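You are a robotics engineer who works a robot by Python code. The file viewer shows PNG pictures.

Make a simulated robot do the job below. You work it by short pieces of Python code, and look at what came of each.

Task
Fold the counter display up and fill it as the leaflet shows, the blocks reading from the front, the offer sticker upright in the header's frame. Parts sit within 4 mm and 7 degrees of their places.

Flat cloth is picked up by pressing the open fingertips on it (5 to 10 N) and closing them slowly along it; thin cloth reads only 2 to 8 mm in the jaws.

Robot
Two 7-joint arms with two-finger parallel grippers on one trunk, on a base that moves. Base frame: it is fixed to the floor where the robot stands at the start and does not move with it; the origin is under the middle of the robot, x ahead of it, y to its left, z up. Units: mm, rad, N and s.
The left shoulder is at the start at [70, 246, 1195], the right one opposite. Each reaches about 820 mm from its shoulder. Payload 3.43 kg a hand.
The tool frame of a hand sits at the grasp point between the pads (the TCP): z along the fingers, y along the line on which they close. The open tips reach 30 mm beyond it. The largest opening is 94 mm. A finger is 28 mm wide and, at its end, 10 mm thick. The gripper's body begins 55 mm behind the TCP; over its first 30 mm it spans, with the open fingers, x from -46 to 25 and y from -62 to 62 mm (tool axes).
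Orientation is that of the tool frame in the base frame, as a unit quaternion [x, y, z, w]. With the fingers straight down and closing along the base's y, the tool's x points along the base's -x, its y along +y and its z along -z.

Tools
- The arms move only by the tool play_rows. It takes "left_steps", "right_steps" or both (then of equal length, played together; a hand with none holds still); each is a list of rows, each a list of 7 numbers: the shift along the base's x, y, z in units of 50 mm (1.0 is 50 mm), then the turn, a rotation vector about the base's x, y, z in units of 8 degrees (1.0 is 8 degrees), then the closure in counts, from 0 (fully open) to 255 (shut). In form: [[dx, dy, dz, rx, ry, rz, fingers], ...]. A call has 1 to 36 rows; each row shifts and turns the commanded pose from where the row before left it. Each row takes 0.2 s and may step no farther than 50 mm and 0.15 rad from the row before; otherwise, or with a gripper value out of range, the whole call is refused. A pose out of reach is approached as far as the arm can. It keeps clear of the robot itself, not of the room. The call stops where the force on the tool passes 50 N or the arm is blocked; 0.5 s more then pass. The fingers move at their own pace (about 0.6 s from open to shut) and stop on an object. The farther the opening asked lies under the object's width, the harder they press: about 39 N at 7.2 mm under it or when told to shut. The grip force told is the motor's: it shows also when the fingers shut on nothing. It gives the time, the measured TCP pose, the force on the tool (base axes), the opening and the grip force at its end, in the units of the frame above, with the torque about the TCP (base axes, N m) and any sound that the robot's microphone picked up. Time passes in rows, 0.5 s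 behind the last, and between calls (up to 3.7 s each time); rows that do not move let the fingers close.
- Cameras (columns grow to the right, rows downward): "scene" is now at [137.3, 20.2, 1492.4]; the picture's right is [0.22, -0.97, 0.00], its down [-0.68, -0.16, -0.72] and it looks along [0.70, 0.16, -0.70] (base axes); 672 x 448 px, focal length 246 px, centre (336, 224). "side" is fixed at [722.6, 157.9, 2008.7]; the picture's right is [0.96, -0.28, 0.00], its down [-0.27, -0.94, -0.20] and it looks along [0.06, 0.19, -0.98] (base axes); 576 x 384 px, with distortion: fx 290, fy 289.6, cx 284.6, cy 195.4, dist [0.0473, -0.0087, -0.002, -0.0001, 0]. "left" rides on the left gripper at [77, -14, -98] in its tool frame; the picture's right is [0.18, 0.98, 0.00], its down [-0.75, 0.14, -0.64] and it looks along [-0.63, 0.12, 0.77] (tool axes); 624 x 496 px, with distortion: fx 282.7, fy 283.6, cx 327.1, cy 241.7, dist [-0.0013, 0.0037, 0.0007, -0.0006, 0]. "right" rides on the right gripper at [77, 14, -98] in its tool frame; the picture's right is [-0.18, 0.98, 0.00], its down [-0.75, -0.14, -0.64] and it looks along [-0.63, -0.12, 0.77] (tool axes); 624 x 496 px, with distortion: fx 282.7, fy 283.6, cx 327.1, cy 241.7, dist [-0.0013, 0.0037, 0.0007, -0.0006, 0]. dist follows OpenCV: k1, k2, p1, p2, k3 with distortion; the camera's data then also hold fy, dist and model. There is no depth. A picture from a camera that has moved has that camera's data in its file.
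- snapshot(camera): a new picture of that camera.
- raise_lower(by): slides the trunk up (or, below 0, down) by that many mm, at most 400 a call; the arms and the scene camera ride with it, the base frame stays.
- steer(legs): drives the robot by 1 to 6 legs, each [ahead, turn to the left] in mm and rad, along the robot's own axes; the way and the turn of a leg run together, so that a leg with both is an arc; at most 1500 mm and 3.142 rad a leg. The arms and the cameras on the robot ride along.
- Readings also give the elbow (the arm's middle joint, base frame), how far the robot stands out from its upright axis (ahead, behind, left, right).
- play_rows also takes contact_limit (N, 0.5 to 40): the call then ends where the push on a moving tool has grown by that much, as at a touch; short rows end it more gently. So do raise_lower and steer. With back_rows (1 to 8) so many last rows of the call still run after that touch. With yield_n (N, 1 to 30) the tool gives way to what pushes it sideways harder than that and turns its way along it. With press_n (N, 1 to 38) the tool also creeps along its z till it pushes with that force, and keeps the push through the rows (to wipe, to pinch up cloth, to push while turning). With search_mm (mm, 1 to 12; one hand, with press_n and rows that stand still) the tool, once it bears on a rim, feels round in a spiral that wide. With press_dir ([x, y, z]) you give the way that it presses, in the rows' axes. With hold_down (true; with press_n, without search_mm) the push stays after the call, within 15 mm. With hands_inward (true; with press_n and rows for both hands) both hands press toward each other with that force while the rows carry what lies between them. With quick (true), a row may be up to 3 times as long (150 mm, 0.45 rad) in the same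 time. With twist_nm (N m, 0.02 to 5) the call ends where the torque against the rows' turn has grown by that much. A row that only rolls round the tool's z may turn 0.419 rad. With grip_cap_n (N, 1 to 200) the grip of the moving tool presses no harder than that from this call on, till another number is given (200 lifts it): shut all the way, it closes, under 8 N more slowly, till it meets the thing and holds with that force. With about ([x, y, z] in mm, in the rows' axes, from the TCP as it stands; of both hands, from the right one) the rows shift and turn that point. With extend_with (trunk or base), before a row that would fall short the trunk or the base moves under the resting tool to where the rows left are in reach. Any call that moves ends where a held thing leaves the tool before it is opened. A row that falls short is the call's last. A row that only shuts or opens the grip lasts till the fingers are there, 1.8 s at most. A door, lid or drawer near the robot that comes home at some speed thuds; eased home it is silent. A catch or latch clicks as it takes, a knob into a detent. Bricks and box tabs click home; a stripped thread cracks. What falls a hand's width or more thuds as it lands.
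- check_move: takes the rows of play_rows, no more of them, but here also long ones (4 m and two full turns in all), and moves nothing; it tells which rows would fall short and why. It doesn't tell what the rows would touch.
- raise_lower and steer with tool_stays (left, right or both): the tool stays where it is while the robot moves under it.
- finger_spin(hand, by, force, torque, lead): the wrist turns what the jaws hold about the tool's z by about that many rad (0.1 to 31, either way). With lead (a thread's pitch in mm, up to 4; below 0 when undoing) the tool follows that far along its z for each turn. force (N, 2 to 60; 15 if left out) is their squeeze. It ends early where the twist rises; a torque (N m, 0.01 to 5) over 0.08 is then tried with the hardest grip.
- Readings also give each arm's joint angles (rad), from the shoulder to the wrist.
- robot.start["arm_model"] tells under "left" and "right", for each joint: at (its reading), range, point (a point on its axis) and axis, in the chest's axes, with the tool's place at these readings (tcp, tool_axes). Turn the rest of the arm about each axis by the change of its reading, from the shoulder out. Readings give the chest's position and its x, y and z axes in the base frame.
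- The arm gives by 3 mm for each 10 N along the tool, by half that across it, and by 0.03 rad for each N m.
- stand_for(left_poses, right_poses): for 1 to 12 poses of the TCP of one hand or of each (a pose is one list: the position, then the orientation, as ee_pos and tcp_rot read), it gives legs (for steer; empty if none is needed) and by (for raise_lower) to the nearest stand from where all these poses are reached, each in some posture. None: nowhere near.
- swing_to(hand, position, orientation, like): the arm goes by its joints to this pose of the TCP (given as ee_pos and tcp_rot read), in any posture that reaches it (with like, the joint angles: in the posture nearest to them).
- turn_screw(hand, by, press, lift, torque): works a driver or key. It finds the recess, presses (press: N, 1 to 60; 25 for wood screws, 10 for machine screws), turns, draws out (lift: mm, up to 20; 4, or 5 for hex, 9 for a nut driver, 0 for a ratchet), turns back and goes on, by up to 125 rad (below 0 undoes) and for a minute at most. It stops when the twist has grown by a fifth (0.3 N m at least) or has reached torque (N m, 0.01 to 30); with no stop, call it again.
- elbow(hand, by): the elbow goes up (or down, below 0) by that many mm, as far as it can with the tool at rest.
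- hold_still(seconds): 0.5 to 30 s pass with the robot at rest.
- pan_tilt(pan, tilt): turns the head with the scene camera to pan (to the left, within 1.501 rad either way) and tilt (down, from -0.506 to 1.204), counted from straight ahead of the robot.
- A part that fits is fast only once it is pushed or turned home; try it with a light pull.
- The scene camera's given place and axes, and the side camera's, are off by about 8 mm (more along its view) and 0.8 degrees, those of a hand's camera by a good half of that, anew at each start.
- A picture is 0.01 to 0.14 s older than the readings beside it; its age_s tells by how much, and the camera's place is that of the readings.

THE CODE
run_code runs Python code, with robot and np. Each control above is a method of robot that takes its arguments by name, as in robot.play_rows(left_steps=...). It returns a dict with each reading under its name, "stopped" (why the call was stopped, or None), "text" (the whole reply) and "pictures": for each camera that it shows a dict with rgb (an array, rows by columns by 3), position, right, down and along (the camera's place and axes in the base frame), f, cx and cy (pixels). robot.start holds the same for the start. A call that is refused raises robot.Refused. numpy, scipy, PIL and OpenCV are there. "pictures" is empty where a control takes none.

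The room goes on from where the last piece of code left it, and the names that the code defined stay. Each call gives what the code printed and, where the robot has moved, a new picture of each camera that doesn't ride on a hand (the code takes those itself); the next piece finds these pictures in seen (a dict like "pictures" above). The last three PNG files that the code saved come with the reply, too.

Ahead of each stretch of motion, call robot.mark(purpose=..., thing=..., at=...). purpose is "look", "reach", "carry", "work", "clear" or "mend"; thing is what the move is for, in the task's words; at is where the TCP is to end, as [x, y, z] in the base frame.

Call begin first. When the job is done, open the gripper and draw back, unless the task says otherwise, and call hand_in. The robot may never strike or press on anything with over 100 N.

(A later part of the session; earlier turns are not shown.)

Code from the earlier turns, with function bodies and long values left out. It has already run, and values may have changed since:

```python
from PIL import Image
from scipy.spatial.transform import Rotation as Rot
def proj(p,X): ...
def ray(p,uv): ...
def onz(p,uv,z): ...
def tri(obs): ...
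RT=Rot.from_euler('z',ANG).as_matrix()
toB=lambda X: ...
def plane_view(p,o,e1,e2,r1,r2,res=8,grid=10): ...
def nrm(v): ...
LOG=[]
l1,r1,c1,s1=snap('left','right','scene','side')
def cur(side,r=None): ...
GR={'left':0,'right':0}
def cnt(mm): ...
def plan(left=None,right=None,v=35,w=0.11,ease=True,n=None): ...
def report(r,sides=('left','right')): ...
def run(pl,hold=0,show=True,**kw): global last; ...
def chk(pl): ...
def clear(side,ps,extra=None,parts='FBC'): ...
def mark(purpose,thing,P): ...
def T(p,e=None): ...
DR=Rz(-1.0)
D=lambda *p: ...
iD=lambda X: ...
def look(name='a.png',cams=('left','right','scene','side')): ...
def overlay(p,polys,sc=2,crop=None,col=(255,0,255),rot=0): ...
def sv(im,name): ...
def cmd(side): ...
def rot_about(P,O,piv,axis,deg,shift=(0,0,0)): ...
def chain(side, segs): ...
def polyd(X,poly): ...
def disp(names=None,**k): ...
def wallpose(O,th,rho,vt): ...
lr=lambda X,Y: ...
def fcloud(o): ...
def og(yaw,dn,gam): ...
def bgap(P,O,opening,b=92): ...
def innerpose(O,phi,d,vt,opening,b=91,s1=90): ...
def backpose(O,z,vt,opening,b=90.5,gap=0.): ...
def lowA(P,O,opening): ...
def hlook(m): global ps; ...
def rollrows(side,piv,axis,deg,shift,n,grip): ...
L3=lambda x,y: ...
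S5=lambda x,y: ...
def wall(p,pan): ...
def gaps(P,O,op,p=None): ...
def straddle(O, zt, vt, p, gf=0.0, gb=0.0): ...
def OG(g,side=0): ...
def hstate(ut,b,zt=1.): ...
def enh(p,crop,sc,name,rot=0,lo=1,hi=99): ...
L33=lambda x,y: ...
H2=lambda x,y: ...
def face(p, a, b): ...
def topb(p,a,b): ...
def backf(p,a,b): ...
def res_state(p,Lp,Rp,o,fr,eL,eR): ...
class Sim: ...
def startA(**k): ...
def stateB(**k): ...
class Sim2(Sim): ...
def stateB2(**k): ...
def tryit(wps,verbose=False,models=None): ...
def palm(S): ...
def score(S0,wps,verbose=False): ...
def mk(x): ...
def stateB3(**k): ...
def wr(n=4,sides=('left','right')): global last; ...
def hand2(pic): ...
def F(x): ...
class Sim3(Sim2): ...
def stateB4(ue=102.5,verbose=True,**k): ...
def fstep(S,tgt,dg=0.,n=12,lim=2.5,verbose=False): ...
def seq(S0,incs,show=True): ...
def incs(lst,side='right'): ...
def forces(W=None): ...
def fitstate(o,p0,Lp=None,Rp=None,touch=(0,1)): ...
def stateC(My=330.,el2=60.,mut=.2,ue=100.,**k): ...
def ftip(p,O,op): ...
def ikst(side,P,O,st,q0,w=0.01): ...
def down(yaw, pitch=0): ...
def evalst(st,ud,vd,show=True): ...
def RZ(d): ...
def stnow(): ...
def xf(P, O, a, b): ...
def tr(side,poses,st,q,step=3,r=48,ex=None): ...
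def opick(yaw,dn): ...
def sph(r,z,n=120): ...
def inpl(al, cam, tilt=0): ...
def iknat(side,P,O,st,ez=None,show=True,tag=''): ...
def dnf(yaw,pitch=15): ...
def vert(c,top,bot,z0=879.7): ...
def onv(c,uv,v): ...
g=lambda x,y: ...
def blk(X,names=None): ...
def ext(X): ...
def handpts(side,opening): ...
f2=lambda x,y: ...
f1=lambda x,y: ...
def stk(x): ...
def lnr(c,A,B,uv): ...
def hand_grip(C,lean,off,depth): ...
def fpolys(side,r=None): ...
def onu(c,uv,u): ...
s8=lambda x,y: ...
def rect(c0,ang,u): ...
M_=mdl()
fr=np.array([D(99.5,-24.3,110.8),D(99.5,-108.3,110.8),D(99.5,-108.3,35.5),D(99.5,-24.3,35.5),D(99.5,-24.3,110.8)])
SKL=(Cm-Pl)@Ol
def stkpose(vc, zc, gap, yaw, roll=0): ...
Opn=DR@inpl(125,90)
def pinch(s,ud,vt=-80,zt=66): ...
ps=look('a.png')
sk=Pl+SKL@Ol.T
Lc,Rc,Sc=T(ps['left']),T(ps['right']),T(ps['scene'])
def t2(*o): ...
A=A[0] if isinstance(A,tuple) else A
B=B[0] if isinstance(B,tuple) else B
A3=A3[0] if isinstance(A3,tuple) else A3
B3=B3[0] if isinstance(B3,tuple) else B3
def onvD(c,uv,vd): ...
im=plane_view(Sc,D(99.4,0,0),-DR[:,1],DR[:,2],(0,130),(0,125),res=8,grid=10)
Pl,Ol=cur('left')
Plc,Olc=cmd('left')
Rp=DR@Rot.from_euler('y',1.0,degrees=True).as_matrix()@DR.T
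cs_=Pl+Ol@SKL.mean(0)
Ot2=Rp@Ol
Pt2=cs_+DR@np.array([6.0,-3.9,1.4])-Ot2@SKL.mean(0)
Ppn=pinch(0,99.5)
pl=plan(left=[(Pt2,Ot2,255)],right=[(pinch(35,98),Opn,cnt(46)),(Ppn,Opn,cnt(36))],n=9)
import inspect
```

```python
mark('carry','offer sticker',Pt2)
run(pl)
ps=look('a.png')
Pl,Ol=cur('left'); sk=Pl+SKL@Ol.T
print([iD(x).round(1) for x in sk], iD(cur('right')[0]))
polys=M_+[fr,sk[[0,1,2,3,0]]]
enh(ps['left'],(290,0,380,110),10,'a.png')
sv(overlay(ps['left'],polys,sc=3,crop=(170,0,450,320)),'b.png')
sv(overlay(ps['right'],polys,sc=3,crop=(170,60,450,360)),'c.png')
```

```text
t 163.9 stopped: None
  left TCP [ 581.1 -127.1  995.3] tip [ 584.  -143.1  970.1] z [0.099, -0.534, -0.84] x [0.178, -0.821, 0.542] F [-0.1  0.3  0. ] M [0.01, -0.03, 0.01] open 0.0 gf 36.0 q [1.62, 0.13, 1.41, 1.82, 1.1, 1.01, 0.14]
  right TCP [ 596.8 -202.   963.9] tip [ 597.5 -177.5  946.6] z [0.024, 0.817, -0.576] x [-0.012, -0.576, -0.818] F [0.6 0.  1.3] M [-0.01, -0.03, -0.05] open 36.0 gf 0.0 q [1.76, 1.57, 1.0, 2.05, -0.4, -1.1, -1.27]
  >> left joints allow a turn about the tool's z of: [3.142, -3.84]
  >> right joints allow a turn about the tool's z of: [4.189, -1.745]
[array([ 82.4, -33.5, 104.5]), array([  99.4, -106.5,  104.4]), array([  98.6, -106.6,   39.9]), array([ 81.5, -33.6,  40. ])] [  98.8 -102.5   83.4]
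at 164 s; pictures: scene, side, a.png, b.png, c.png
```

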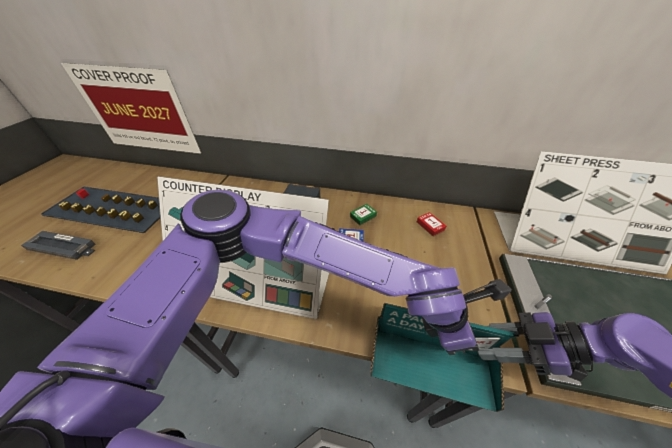

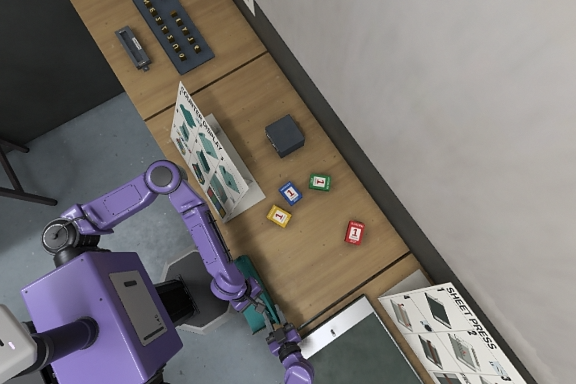

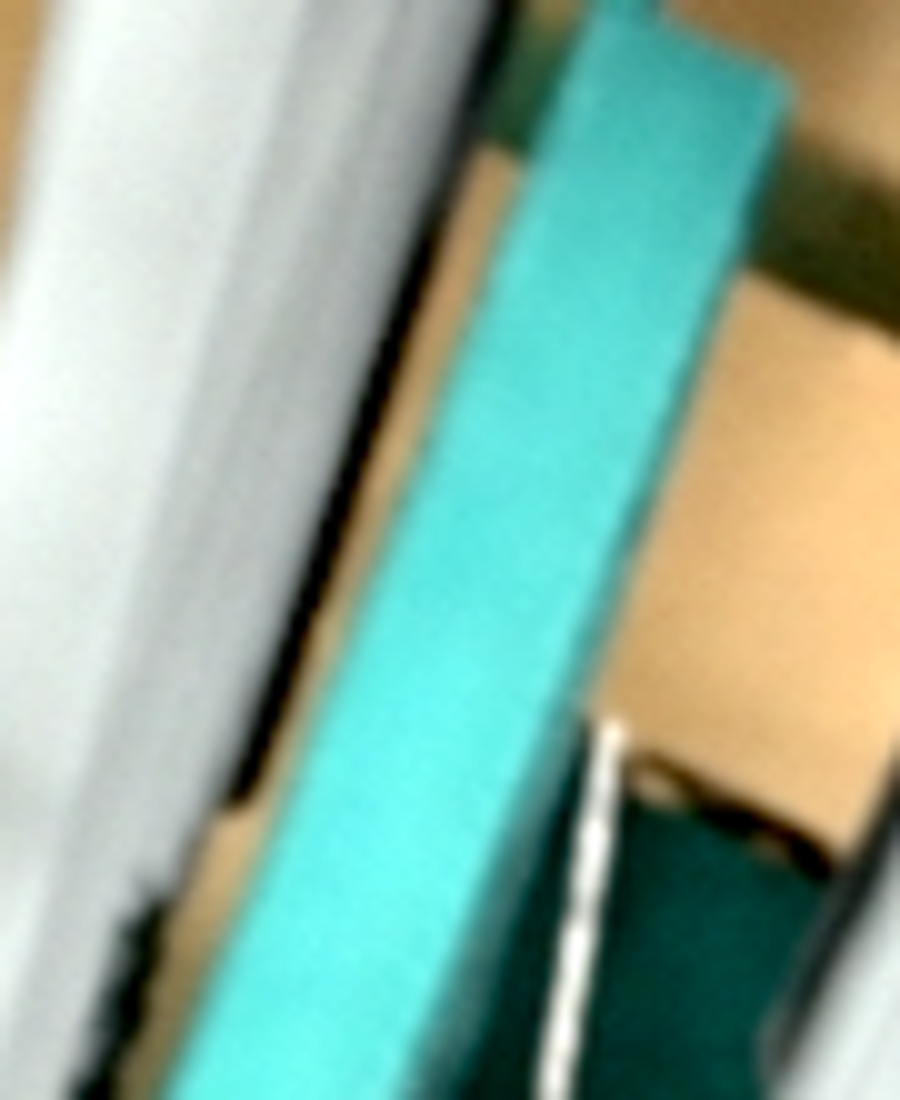

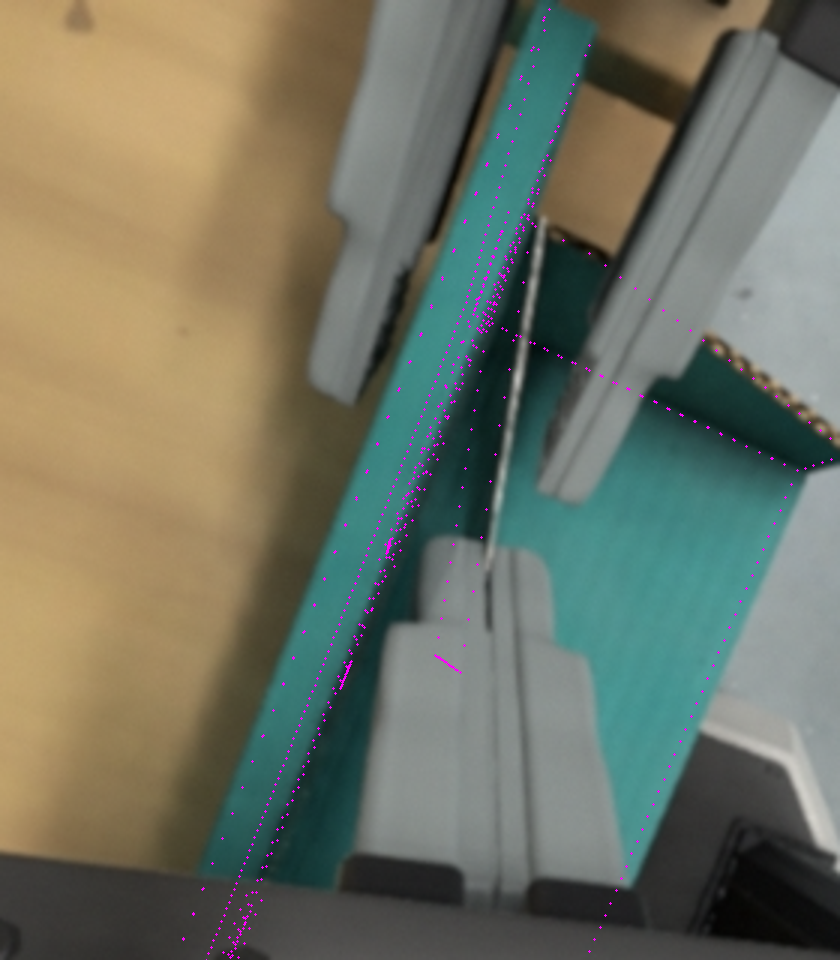

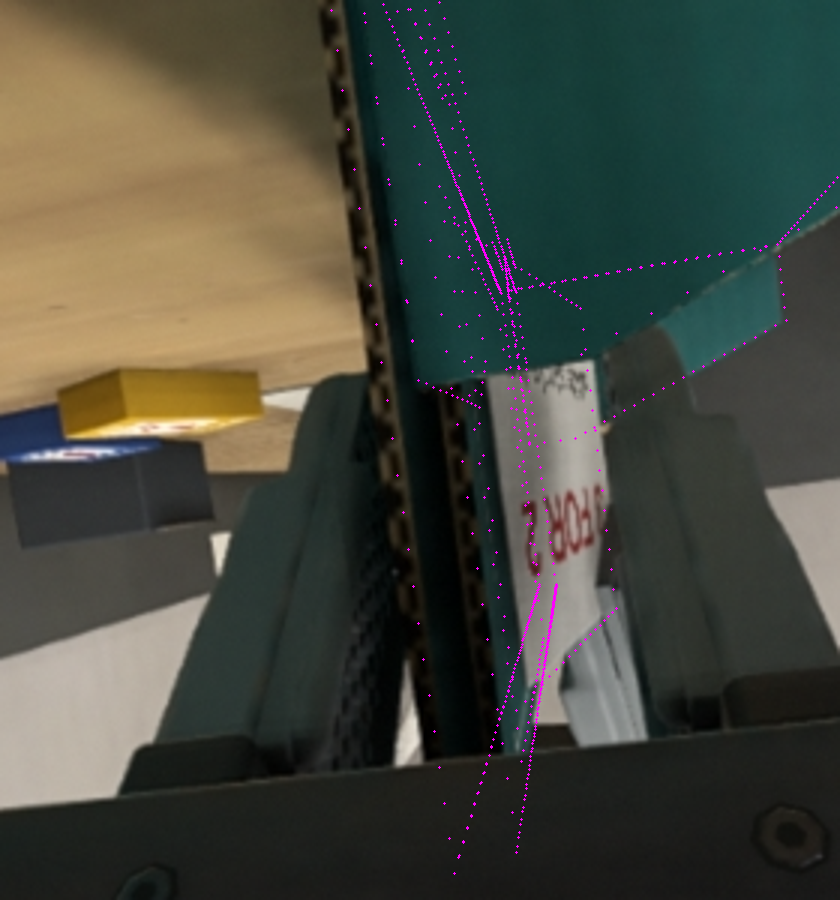

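```python
Lc,Rc,Sc=T(ps['left']),T(ps['right']),T(ps['scene'])
print('hdr corner (L)',iD(np.ravel(onz(Lc,(368.5,7.3),880.5+119))))
print('stk TR (L)',iD(np.ravel(onz(Lc,(350.5,71.5),880.5+103.2))))
print('stk TR (R)',onvD(Rc,(170+527/3-.5,60+690/3-.5),-106.4))
print('side top at ear (R)',onvD(Rc,(170+440/3-.5,60+380/3-.5),-123.5))
print('right edge low (R)',onvD(Rc,(170+487/3-.5,60+378/3-.5),-106.4),'inner edge low',onvD(Rc,(170+465/3-.5,60+385/3-.5),-119))
print(cur('left')[0],cmd('left')[0],cur('right')[0],cmd('right')[0])
# right fingers seen by the left camera
Pr,Or=cur('right')
sv(overlay(ps['left'],fpolys('right'),sc=4,crop=(250,0,460,200)),'b.png')
Image.fromarray(ps['right']['rgb'][170:320,290:400]).resize((880,1200),Image.BICUBIC).save('c.png')
```

```text
hdr corner (L) [ 100.7 -122.6  119. ]
stk TR (L) [  97.7 -104.6  103.2]
stk TR (R) [  97.8 -106.4  101.6]
side top at ear (R) [ 101.1 -123.5   61.3]
right edge low (R) [  97.3 -106.4   59.8] inner edge low [  98.9 -119.    61.7]
[ 581.1 -127.1  995.3] [ 581.1 -127.1  995.3] [ 596.8 -202.   963.9] [ 596.8 -202.   963.9]
at 164 s; pictures: b.png, c.png
```

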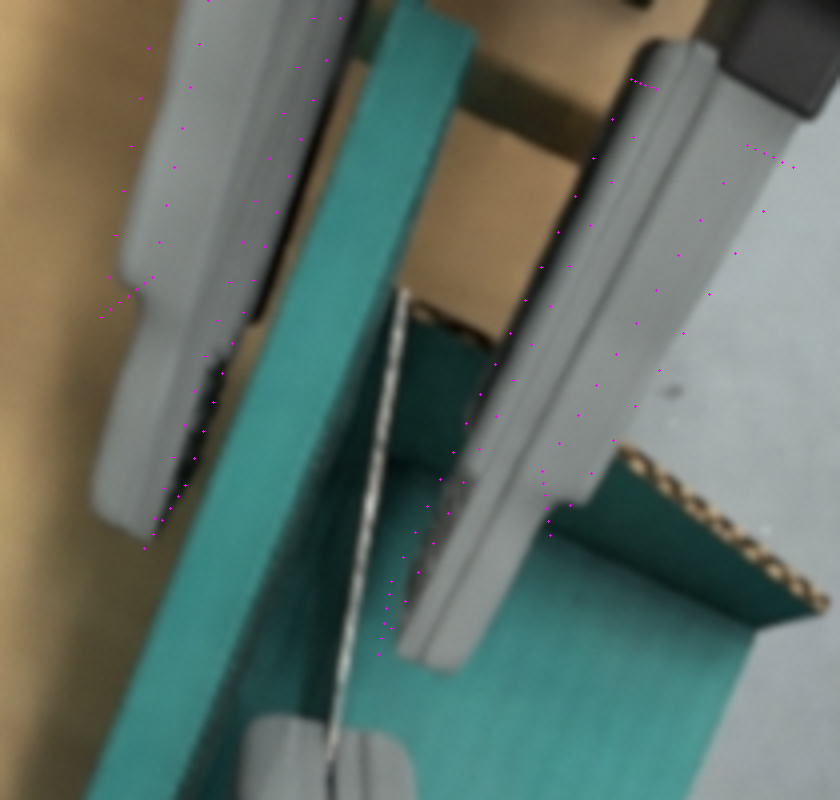

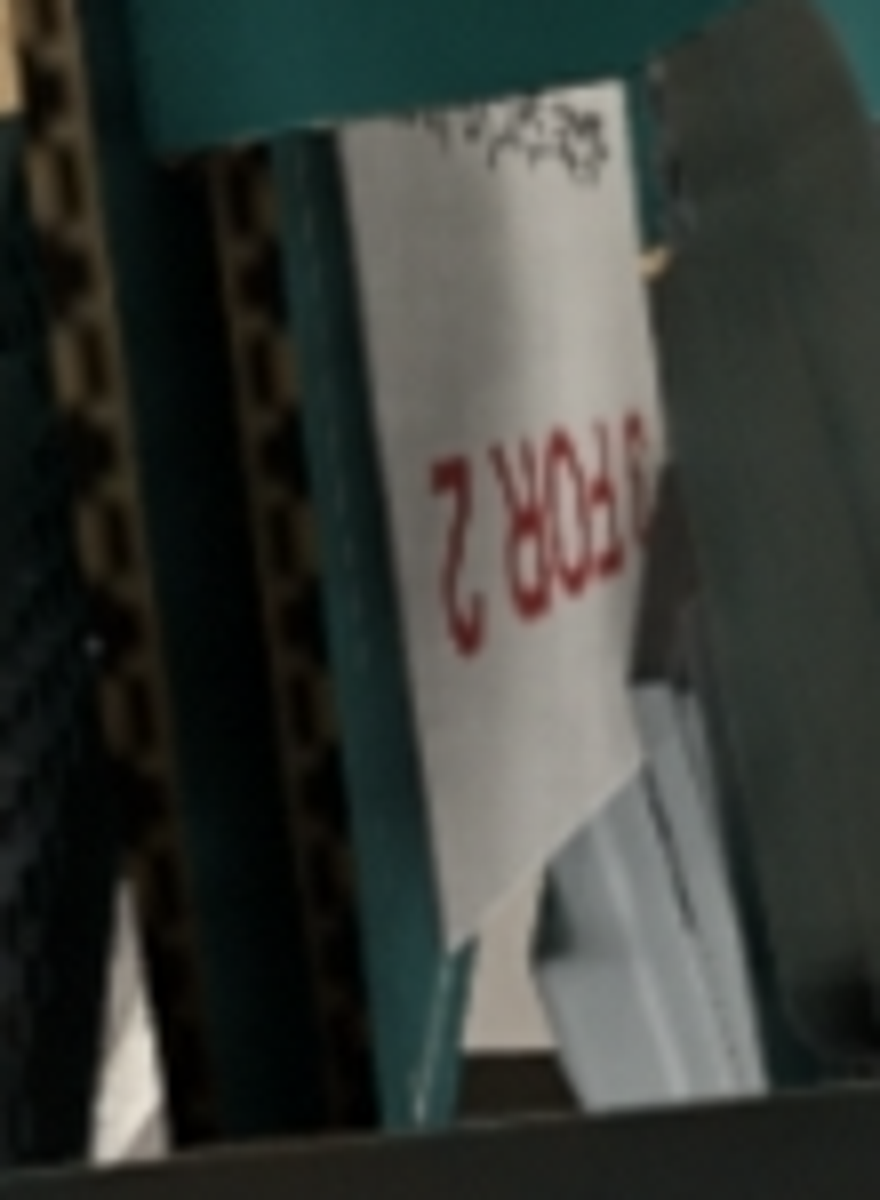

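```python
print('TR',onvD(Rc,(345.5,288.5),-105.5),'frame end',onvD(Rc,(341.6,308.9),-109.2))
print(t2((Lc,(350.5,71.5)),(Rc,(345.5,288.5))), iD(t2((Lc,(350.5,71.5)),(Rc,(345.5,288.5)))[0]))
Pl,Ol=cur('left')
Pt3=Pl+DR@np.array([1.2,0.2,2.4])
pl=plan(left=[(Pt3,Ol,255)],n=3)
mark('carry','offer sticker',Pt3)
run(pl)
ps=look('a.png')
Pl,Ol=cur('left'); sk=Pl+SKL@Ol.T
print([iD(x).round(1) for x in sk], iD(cur('right')[0]))
enh(ps['left'],(290,0,380,110),10,'a.png')
Image.fromarray(ps['right']['rgb'][170:320,290:400]).resize((880,1200),Image.BICUBIC).save('c.png')
```

```text
TR [  97.7 -105.5  101.4] frame end [ 100.1 -109.2  108.4]
(array([ 595.6, -205. ,  981.9]), [array([-0.1, -0. ]), array([ 0.1, -0. ])]) [  97.7 -105.4  101.4]
t 164.8 stopped: None
  left TCP [ 583.1 -126.1  998.9] tip [ 586.1 -142.1  973.7] z [0.099, -0.534, -0.84] x [0.178, -0.821, 0.542] F [ 0.2  0.4 -0.9] M [-0.0, 0.02, 0.02] open 0.0 gf 36.1 q [1.63, 0.14, 1.41, 1.82, 1.11, 1.01, 0.14]
  right TCP [ 596.9 -202.1  964.1] tip [ 597.6 -177.5  946.8] z [0.024, 0.817, -0.576] x [-0.012, -0.576, -0.818] F [ 0.2  0.3 -0.6] M [-0.01, -0.01, -0.02] open 36.0 gf 0.1 q [1.76, 1.57, 1.0, 2.05, -0.4, -1.1, -1.27]
  >> left joints allow a turn about the tool's z of: [3.142, -3.84]
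[array([ 84.4, -32.4, 108.1]), array([ 101.5, -105.5,  108. ]), array([ 100.6, -105.6,   43.5]), array([ 83.5, -32.5,  43.6])] [  98.9 -102.5   83.6]
at 165 s; pictures: scene, side, a.png, c.png
```

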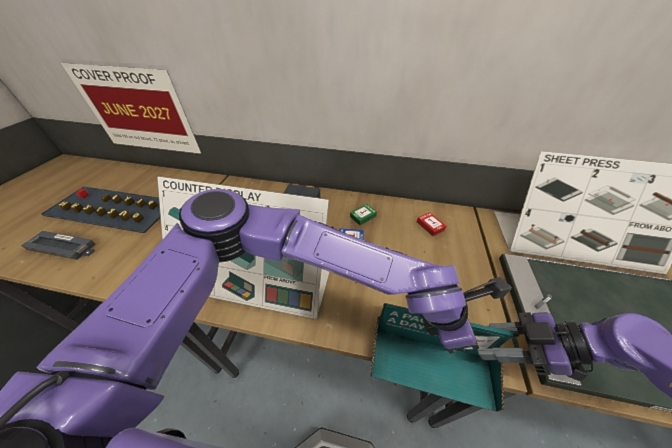

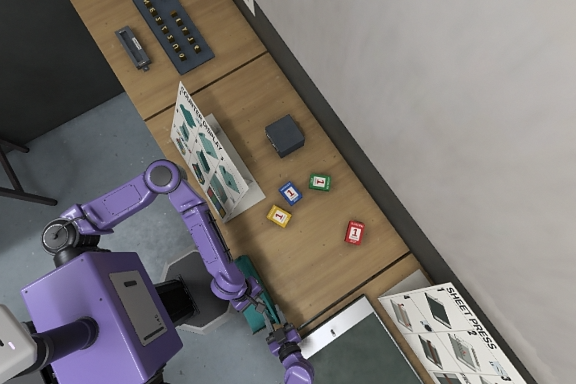

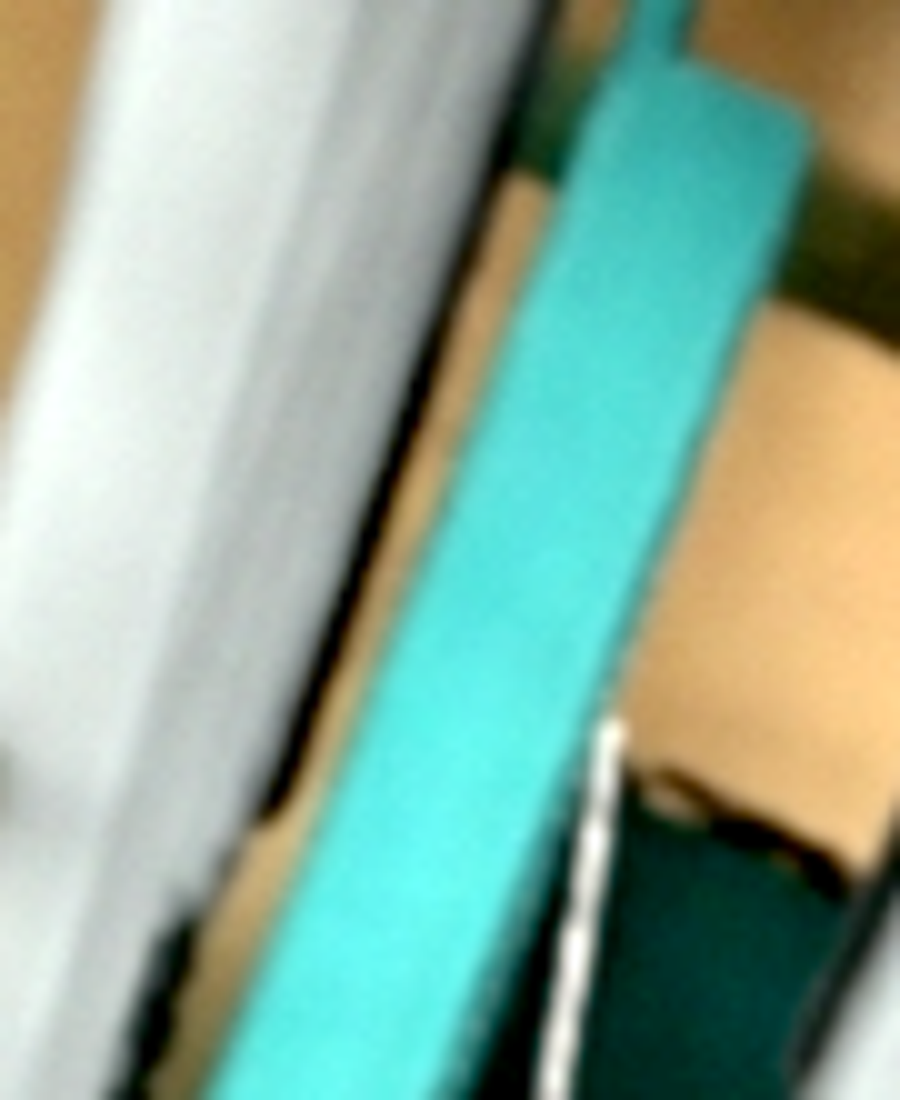

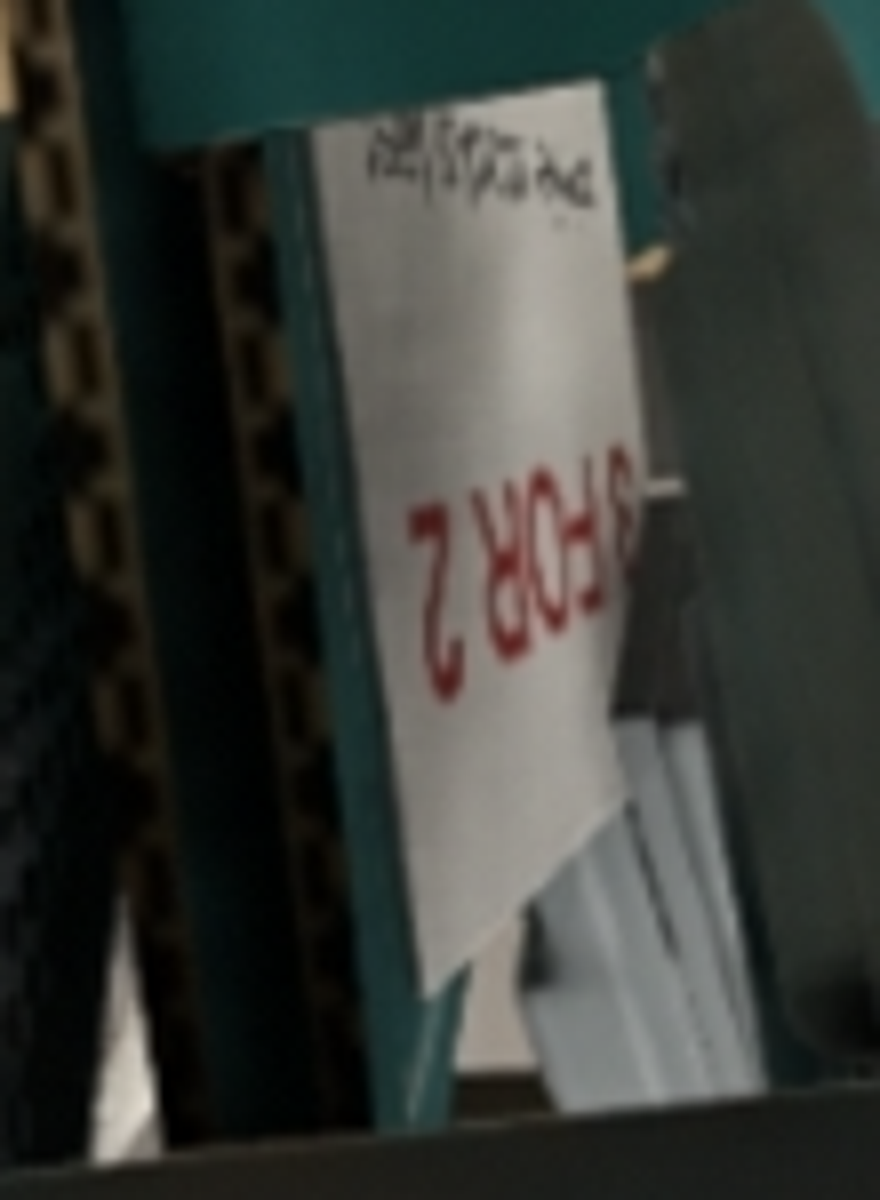

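```python
Lc,Rc,Sc=T(ps['left']),T(ps['right']),T(ps['scene'])
A=t2((Lc,(350.5,71.5)),(Rc,(342.5,294.75))); print(A,iD(A[0]))
print('hdr corner (L)',iD(np.ravel(onz(Lc,(370.8,11.0),880.5+119))))
print('inner edge low',onvD(Rc,(290+262/8-.5,170+145/8-.5),-119),'rear',onvD(Rc,(290+22/8-.5,170+150/8-.5),-125),'rear high',onvD(Rc,(290+160/8-.5,170+1100/8-.5),-125))
print('R TCP',iD(cur('right')[0]), DR.T@cur('right')[1])
print('stk left edge low',onvD(Rc,(290+603/8-.5,170+80/8-.5),-32))
```

```text
(array([ 596.8, -203. ,  985. ]), [array([-1.1, -0.8]), array([ 1.5, -0.3])]) [  98.9 -103.4  104.5]
hdr corner (L) [  99.9 -121.5  119. ]
inner edge low [  99.7 -119.    61.7] rear [ 109.  -125.    61.1] rear high [ 109.2 -125.   101.8]
R TCP [  98.9 -102.5   83.6] [[ 0.  -1.   0. ]
 [-0.6  0.   0.8]
 [-0.8 -0.  -0.6]]
stk left edge low [ 82.1 -32.   50.4]
at 165 s; pictures: none, as the robot has not moved
```

```python
Pr,Or=cur('right')
d=toB(DR@np.array([1.0,0,0]))/50 if False else RT@(DR@np.array([1.0,0,0]))/50
print(d, toB(np.array([1.,0,0])))
mark('work','offer sticker',Pr+DR@np.array([1.0,0,0]))
last=robot.play_rows(right_steps=[[d[0],d[1],d[2],0,0,0,cnt(26)],[0,0,0,0,0,0,255],[0,0,0,0,0,0,255]],grip_cap_n=18)
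GR['right']=255.0
report(last)
ps=look('a.png')
enh(ps['left'],(250,0,430,240),4,'a.png')
Image.fromarray(ps['right']['rgb'][150:320,270:420]).resize((900,1020),Image.BICUBIC).save('c.png')
```

```text
[0. 0. 0.] [1.  0.3 0. ]
t 170.2 stopped: None
  left TCP [ 582.8 -125.9  999.1] tip [ 585.6 -141.8  973.8] z [0.092, -0.53, -0.843] x [0.164, -0.827, 0.537] F [-2.9 -0.1 -0.7] M [-0.07, -0.21, -0.62] open 0.0 gf 36.6 q [1.63, 0.14, 1.41, 1.81, 1.13, 1.02, 0.1]
  right TCP [ 597.5 -202.9  965.4] tip [ 597.7 -178.3  948.1] z [0.007, 0.818, -0.576] x [-0.007, -0.576, -0.818] F [ 1.6 -0.6  1.2] M [-0.03, 0.24, 0.47] open 17.0 gf 17.4 q [1.76, 1.56, 1.0, 2.04, -0.39, -1.12, -1.27]
  >> left_mean force: [-1.97, -0.02, 0.68]
  >> right_mean force: [2.77, 0.66, 1.09]
  >> right joints allow a turn about the tool's z of: [4.189, -1.745]
at 171 s; pictures: scene, side, a.png, c.png
```

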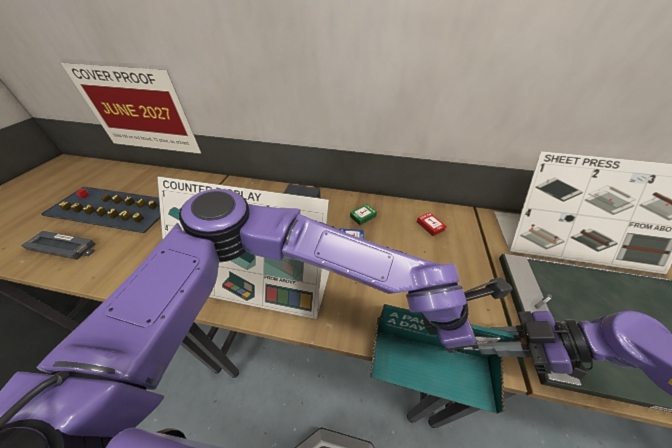

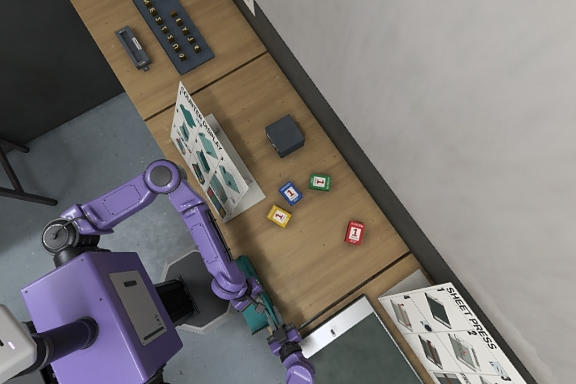

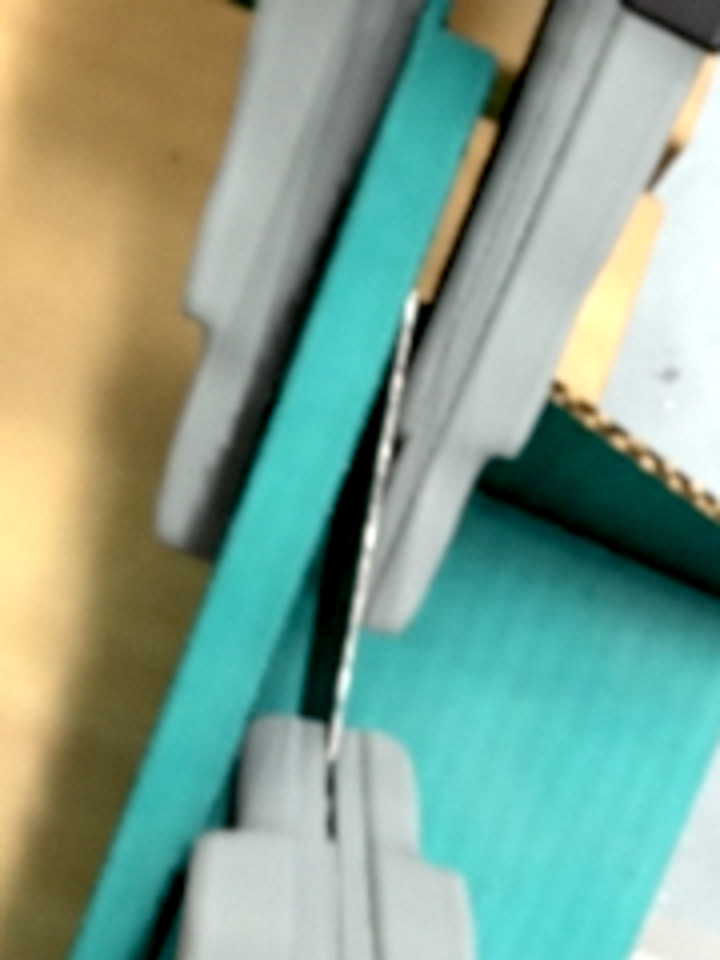

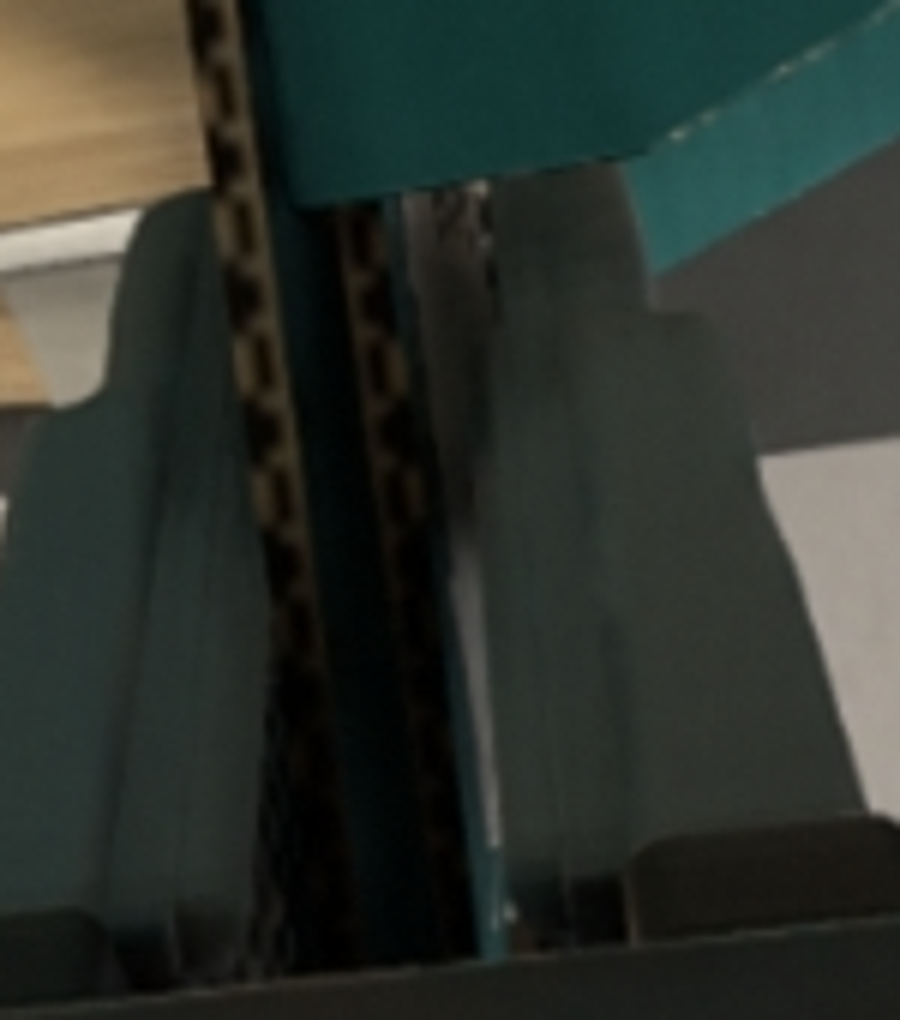

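```python
Pl,Ol=cur('left')
dl=Ol@np.array([-0.52,0,-0.85])
mark('clear','offer sticker',Pl+dl*50)
last=robot.play_rows(left_steps=[[0,0,0,0,0,0,cnt(5)]]); GR['left']=cnt(5); report(last)
rows=[]
for s in [2,4,5,5,5,6,8,9,6]:
    d=toB(dl*s)/50
    rows.append([d[0],d[1],d[2],0,0,0,cnt(5)])
last=robot.play_rows(left_steps=rows); report(last)
ps=look('a.png')
enh(ps['left'],(250,0,430,240),4,'a.png')
Image.fromarray(ps['right']['rgb'][150:320,270:420]).resize((900,1020),Image.BICUBIC).save('c.png')
Image.fromarray(ps['scene']['rgb'][305:375,435:530]).resize((95*12,70*12),Image.BICUBIC).save('b.png')
```

```text
t 171.9 stopped: None
  left TCP [ 581.7 -127.1  999.8] tip [ 584.6 -142.9  974.5] z [0.095, -0.529, -0.843] x [0.176, -0.825, 0.537] F [ 0.5 -0.4 -0.1] M [0.05, -0.04, -0.14] open 4.0 gf 0.1 q [1.63, 0.14, 1.41, 1.81, 1.12, 1.02, 0.11]
  right TCP [ 596.3 -202.8  963.4] tip [ 596.8 -178.3  946.2] z [0.018, 0.818, -0.575] x [-0.013, -0.575, -0.818] F [-0.8 -0.7  1.2] M [0.04, 0.05, 0.18] open 15.8 gf 18.0 q [1.76, 1.57, 1.0, 2.05, -0.4, -1.11, -1.26]
  >> left_mean force: [-0.49, -0.76, 0.51]
  >> right_mean force: [0.38, 1.12, 0.99]
  >> left joints allow a turn about the tool's z of: [3.142, -3.84]
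t 174.2 stopped: None
  left TCP [ 573.5  -82.7 1022.4] tip [576.4 -98.6 997.1] z [0.096, -0.531, -0.842] x [0.179, -0.823, 0.54] F [-1.  -0.3  0.4] M [-0.01, -0.02, -0.02] open 3.9 gf 0.0 q [1.68, 0.29, 1.43, 1.98, 1.14, 1.04, 0.12]
  right TCP [ 596.5 -202.9  963.4] tip [ 597.2 -178.3  946.2] z [0.025, 0.818, -0.574] x [-0.018, -0.574, -0.819] F [-0.2 -0.1  1. ] M [-0.03, 0.03, 0.0] open 13.6 gf 18.9 q [1.76, 1.57, 1.0, 2.05, -0.4, -1.1, -1.26]
  >> left joints allow a turn about the tool's z of: [3.142, -4.014]
at 174 s; pictures: scene, side, a.png, c.png, b.png
```

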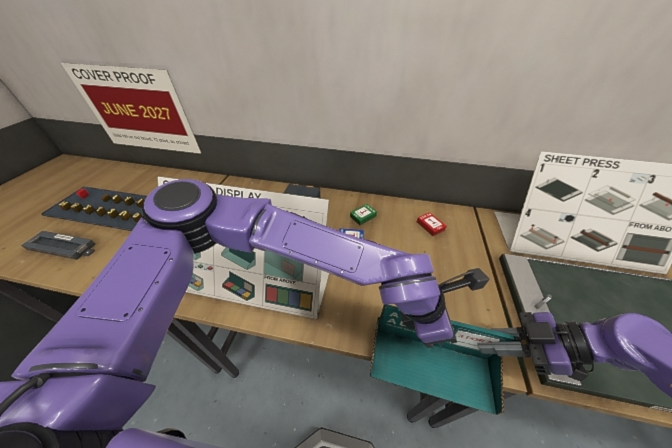

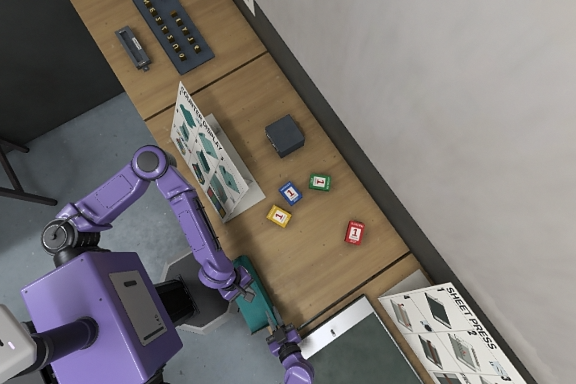

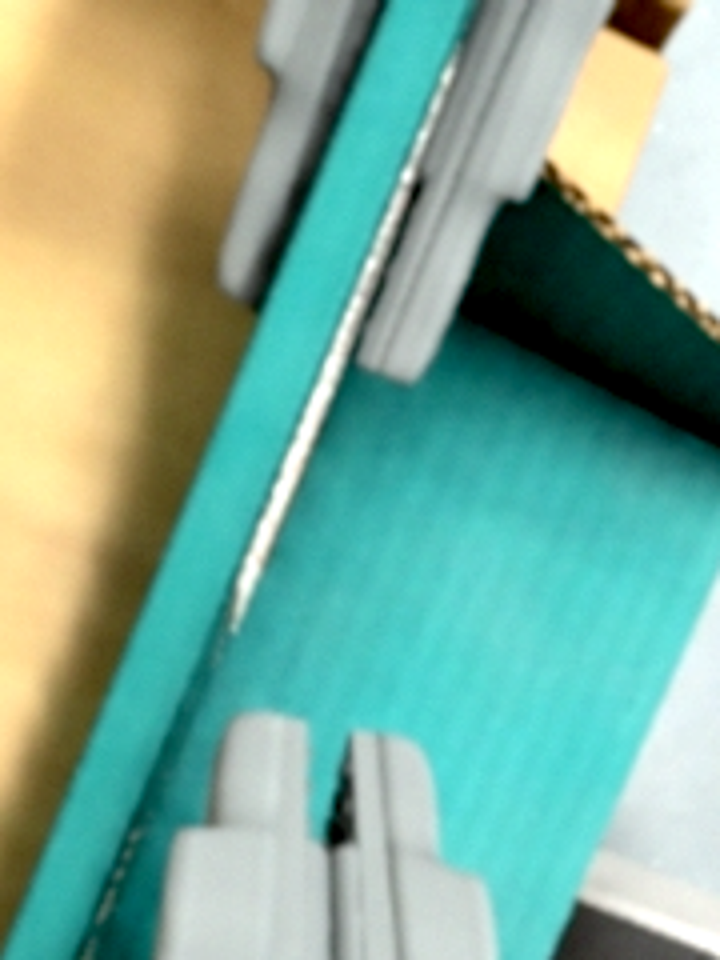

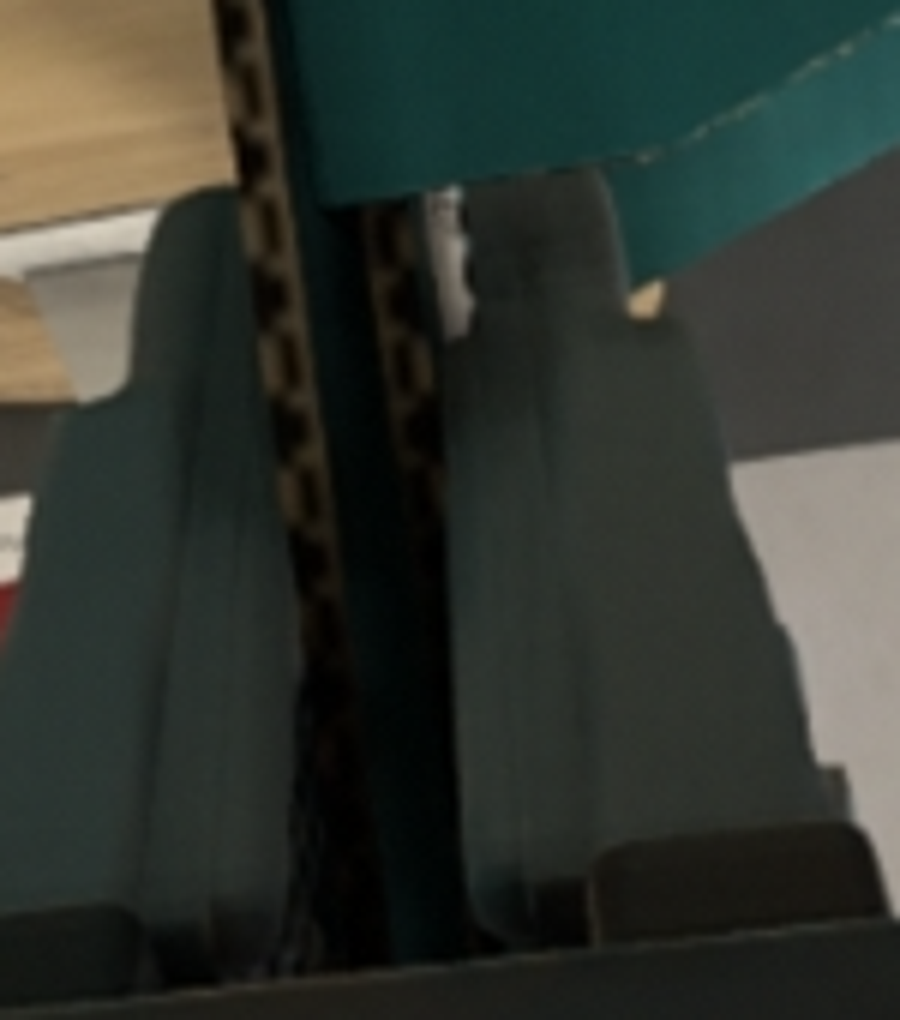

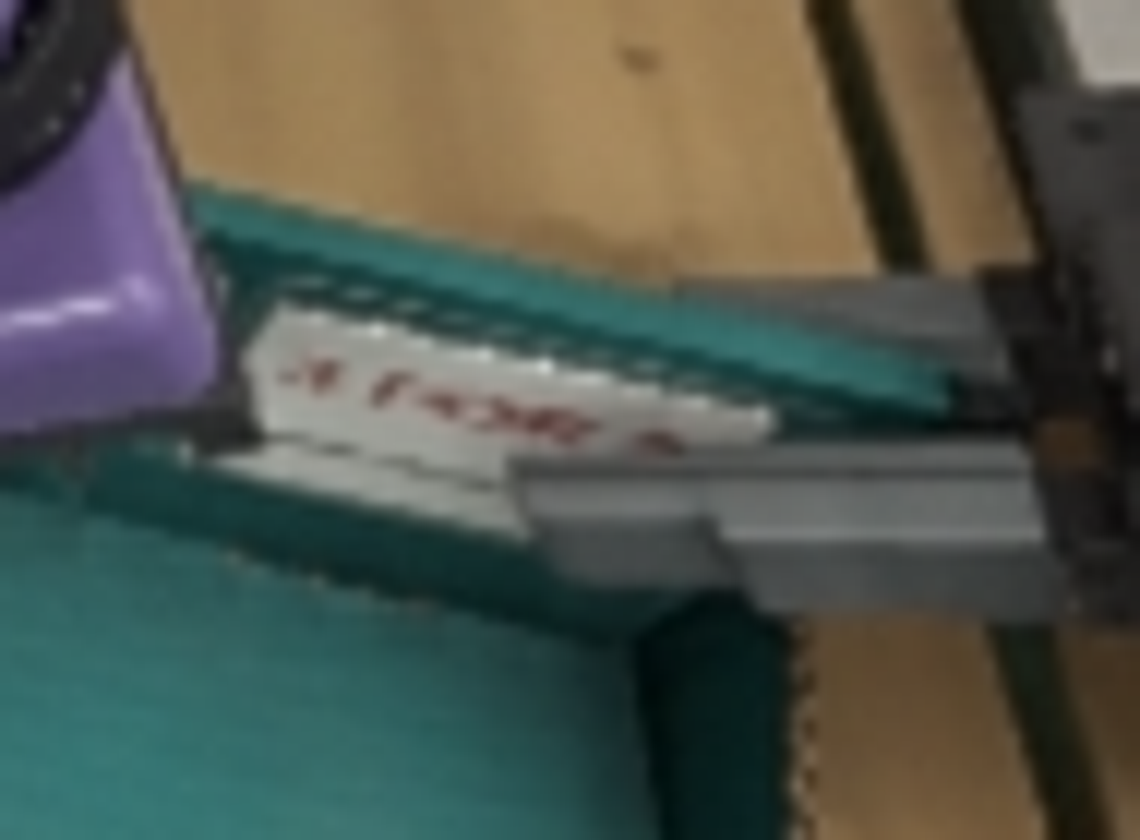

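```python
print(type(LOG),len(LOG))
k=0
for i,e in enumerate(LOG[:16]):
    print(i,type(e), (list(e.keys())[:6] if isinstance(e,dict) else [type(x) for x in e]))
def board_view(p,res=3):
    c=T(p)
    e2=nrm(np.array([745-593,0,1167-895.])); 
    return plane_view(c,np.array([593,560.,895]),np.array([0,-1.,0]),e2,(0,400),(0,320),res=res,grid=1000)
for nm in ['l0','l1','l2','l3','l5','c1','c2','c3','c5','L']:
    o=globals().get(nm); print(nm,type(o), o.get('position') if isinstance(o,dict) else None)
```

```text
<class 'list'> 235
0 <class 'dict'> ['position', 'right', 'down', 'along', 'f', 'cx']
1 <class 'dict'> ['position', 'right', 'down', 'along', 'f', 'cx']
2 <class 'dict'> ['position', 'right', 'down', 'along', 'f', 'cx']
3 <class 'dict'> ['position', 'right', 'down', 'along', 'f', 'cx']
4 <class 'dict'> ['position', 'right', 'down', 'along', 'f', 'cx']
5 <class 'dict'> ['position', 'right', 'down', 'along', 'f', 'cx']
6 <class 'dict'> ['position', 'right', 'down', 'along', 'f', 'cx']
7 <class 'dict'> ['position', 'right', 'down', 'along', 'f', 'cx']
8 <class 'dict'> ['position', 'right', 'down', 'along', 'f', 'cx']
9 <class 'dict'> ['position', 'right', 'down', 'along', 'f', 'cx']
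10 <class 'dict'> ['position', 'right', 'down', 'along', 'f', 'cx']
11 <class 'dict'> ['position', 'right', 'down', 'along', 'f', 'cx']
12 <class 'dict'> ['position', 'right', 'down', 'along', 'f', 'cx']
13 <class 'dict'> ['position', 'right', 'down', 'along', 'f', 'cx']
14 <class 'dict'> ['position', 'right', 'down', 'along', 'f', 'cx']
15 <class 'dict'> ['position', 'right', 'down', 'along', 'f', 'cx']
l0 <class 'dict'> [ 364.1  370.  1298.7]
l1 <class 'dict'> [ 379.6  470.4 1298.1]
l2 <class 'dict'> [355.9 472.7 976.4]
l3 <class 'dict'> [312.8 182.6 881.6]
l5 <class 'dict'> [312.7 182.6 881.7]
c1 <class 'dict'> [ 736.9  109.3 1091.8]
c2 <class 'dict'> [769. 183. 991.]
c3 <class 'function'> None
c5 <class 'dict'> [ 253.1   72.  1492.9]
L <class 'dict'> None
at 174 s; pictures: none, as the robot has not moved
```

```python
e2=nrm(np.array([745-593,0,1167-895.])); o_=np.array([593,560.,895]); nn=np.cross(np.array([0,-1.,0]),e2)
tgt=o_+np.array([0,-300.,0])+e2*110
sc_=[]
for i,e in enumerate(LOG):
    try:
        c=T(e)
        uv=np.ravel(proj(c,tgt)); d=tgt-c['position']
        H,Wd=e['rgb'].shape[:2]
        if d@c['along']>0 and 20<uv[0]<Wd-20 and 20<uv[1]<H-20:
            sc_.append((e['f']/np.linalg.norm(d)*np.sqrt(abs(nrm(d)@nn)),i))
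    except Exception as ex: pass
sc_.sort(reverse=True); print(sc_[:14])
ims=[board_view(LOG[i],res=2) for _,i in sc_[:4]]
sv(np.vstack([np.hstack(ims[:2]),np.hstack(ims[2:4])]),'a.png')
sv(board_view(l1,res=4),'b.png')
```

```text
[(np.float64(0.8874051554985215), 173), (np.float64(0.8871940599359727), 181), (np.float64(0.8871223220952603), 177), (np.float64(0.8865108154270168), 165), (np.float64(0.8865108154270168), 161), (np.float64(0.7268539042586691), 185), (np.float64(0.7086075865637419), 0), (np.float64(0.624689808057996), 21), (np.float64(0.6147814508720718), 26), (np.float64(0.6023045863567487), 17), (np.float64(0.5956536789407096), 10), (np.float64(0.5954819265965197), 14), (np.float64(0.5953863297716279), 6), (np.float64(0.5699325156919544), 25)]
at 174 s; pictures: a.png, b.png
```

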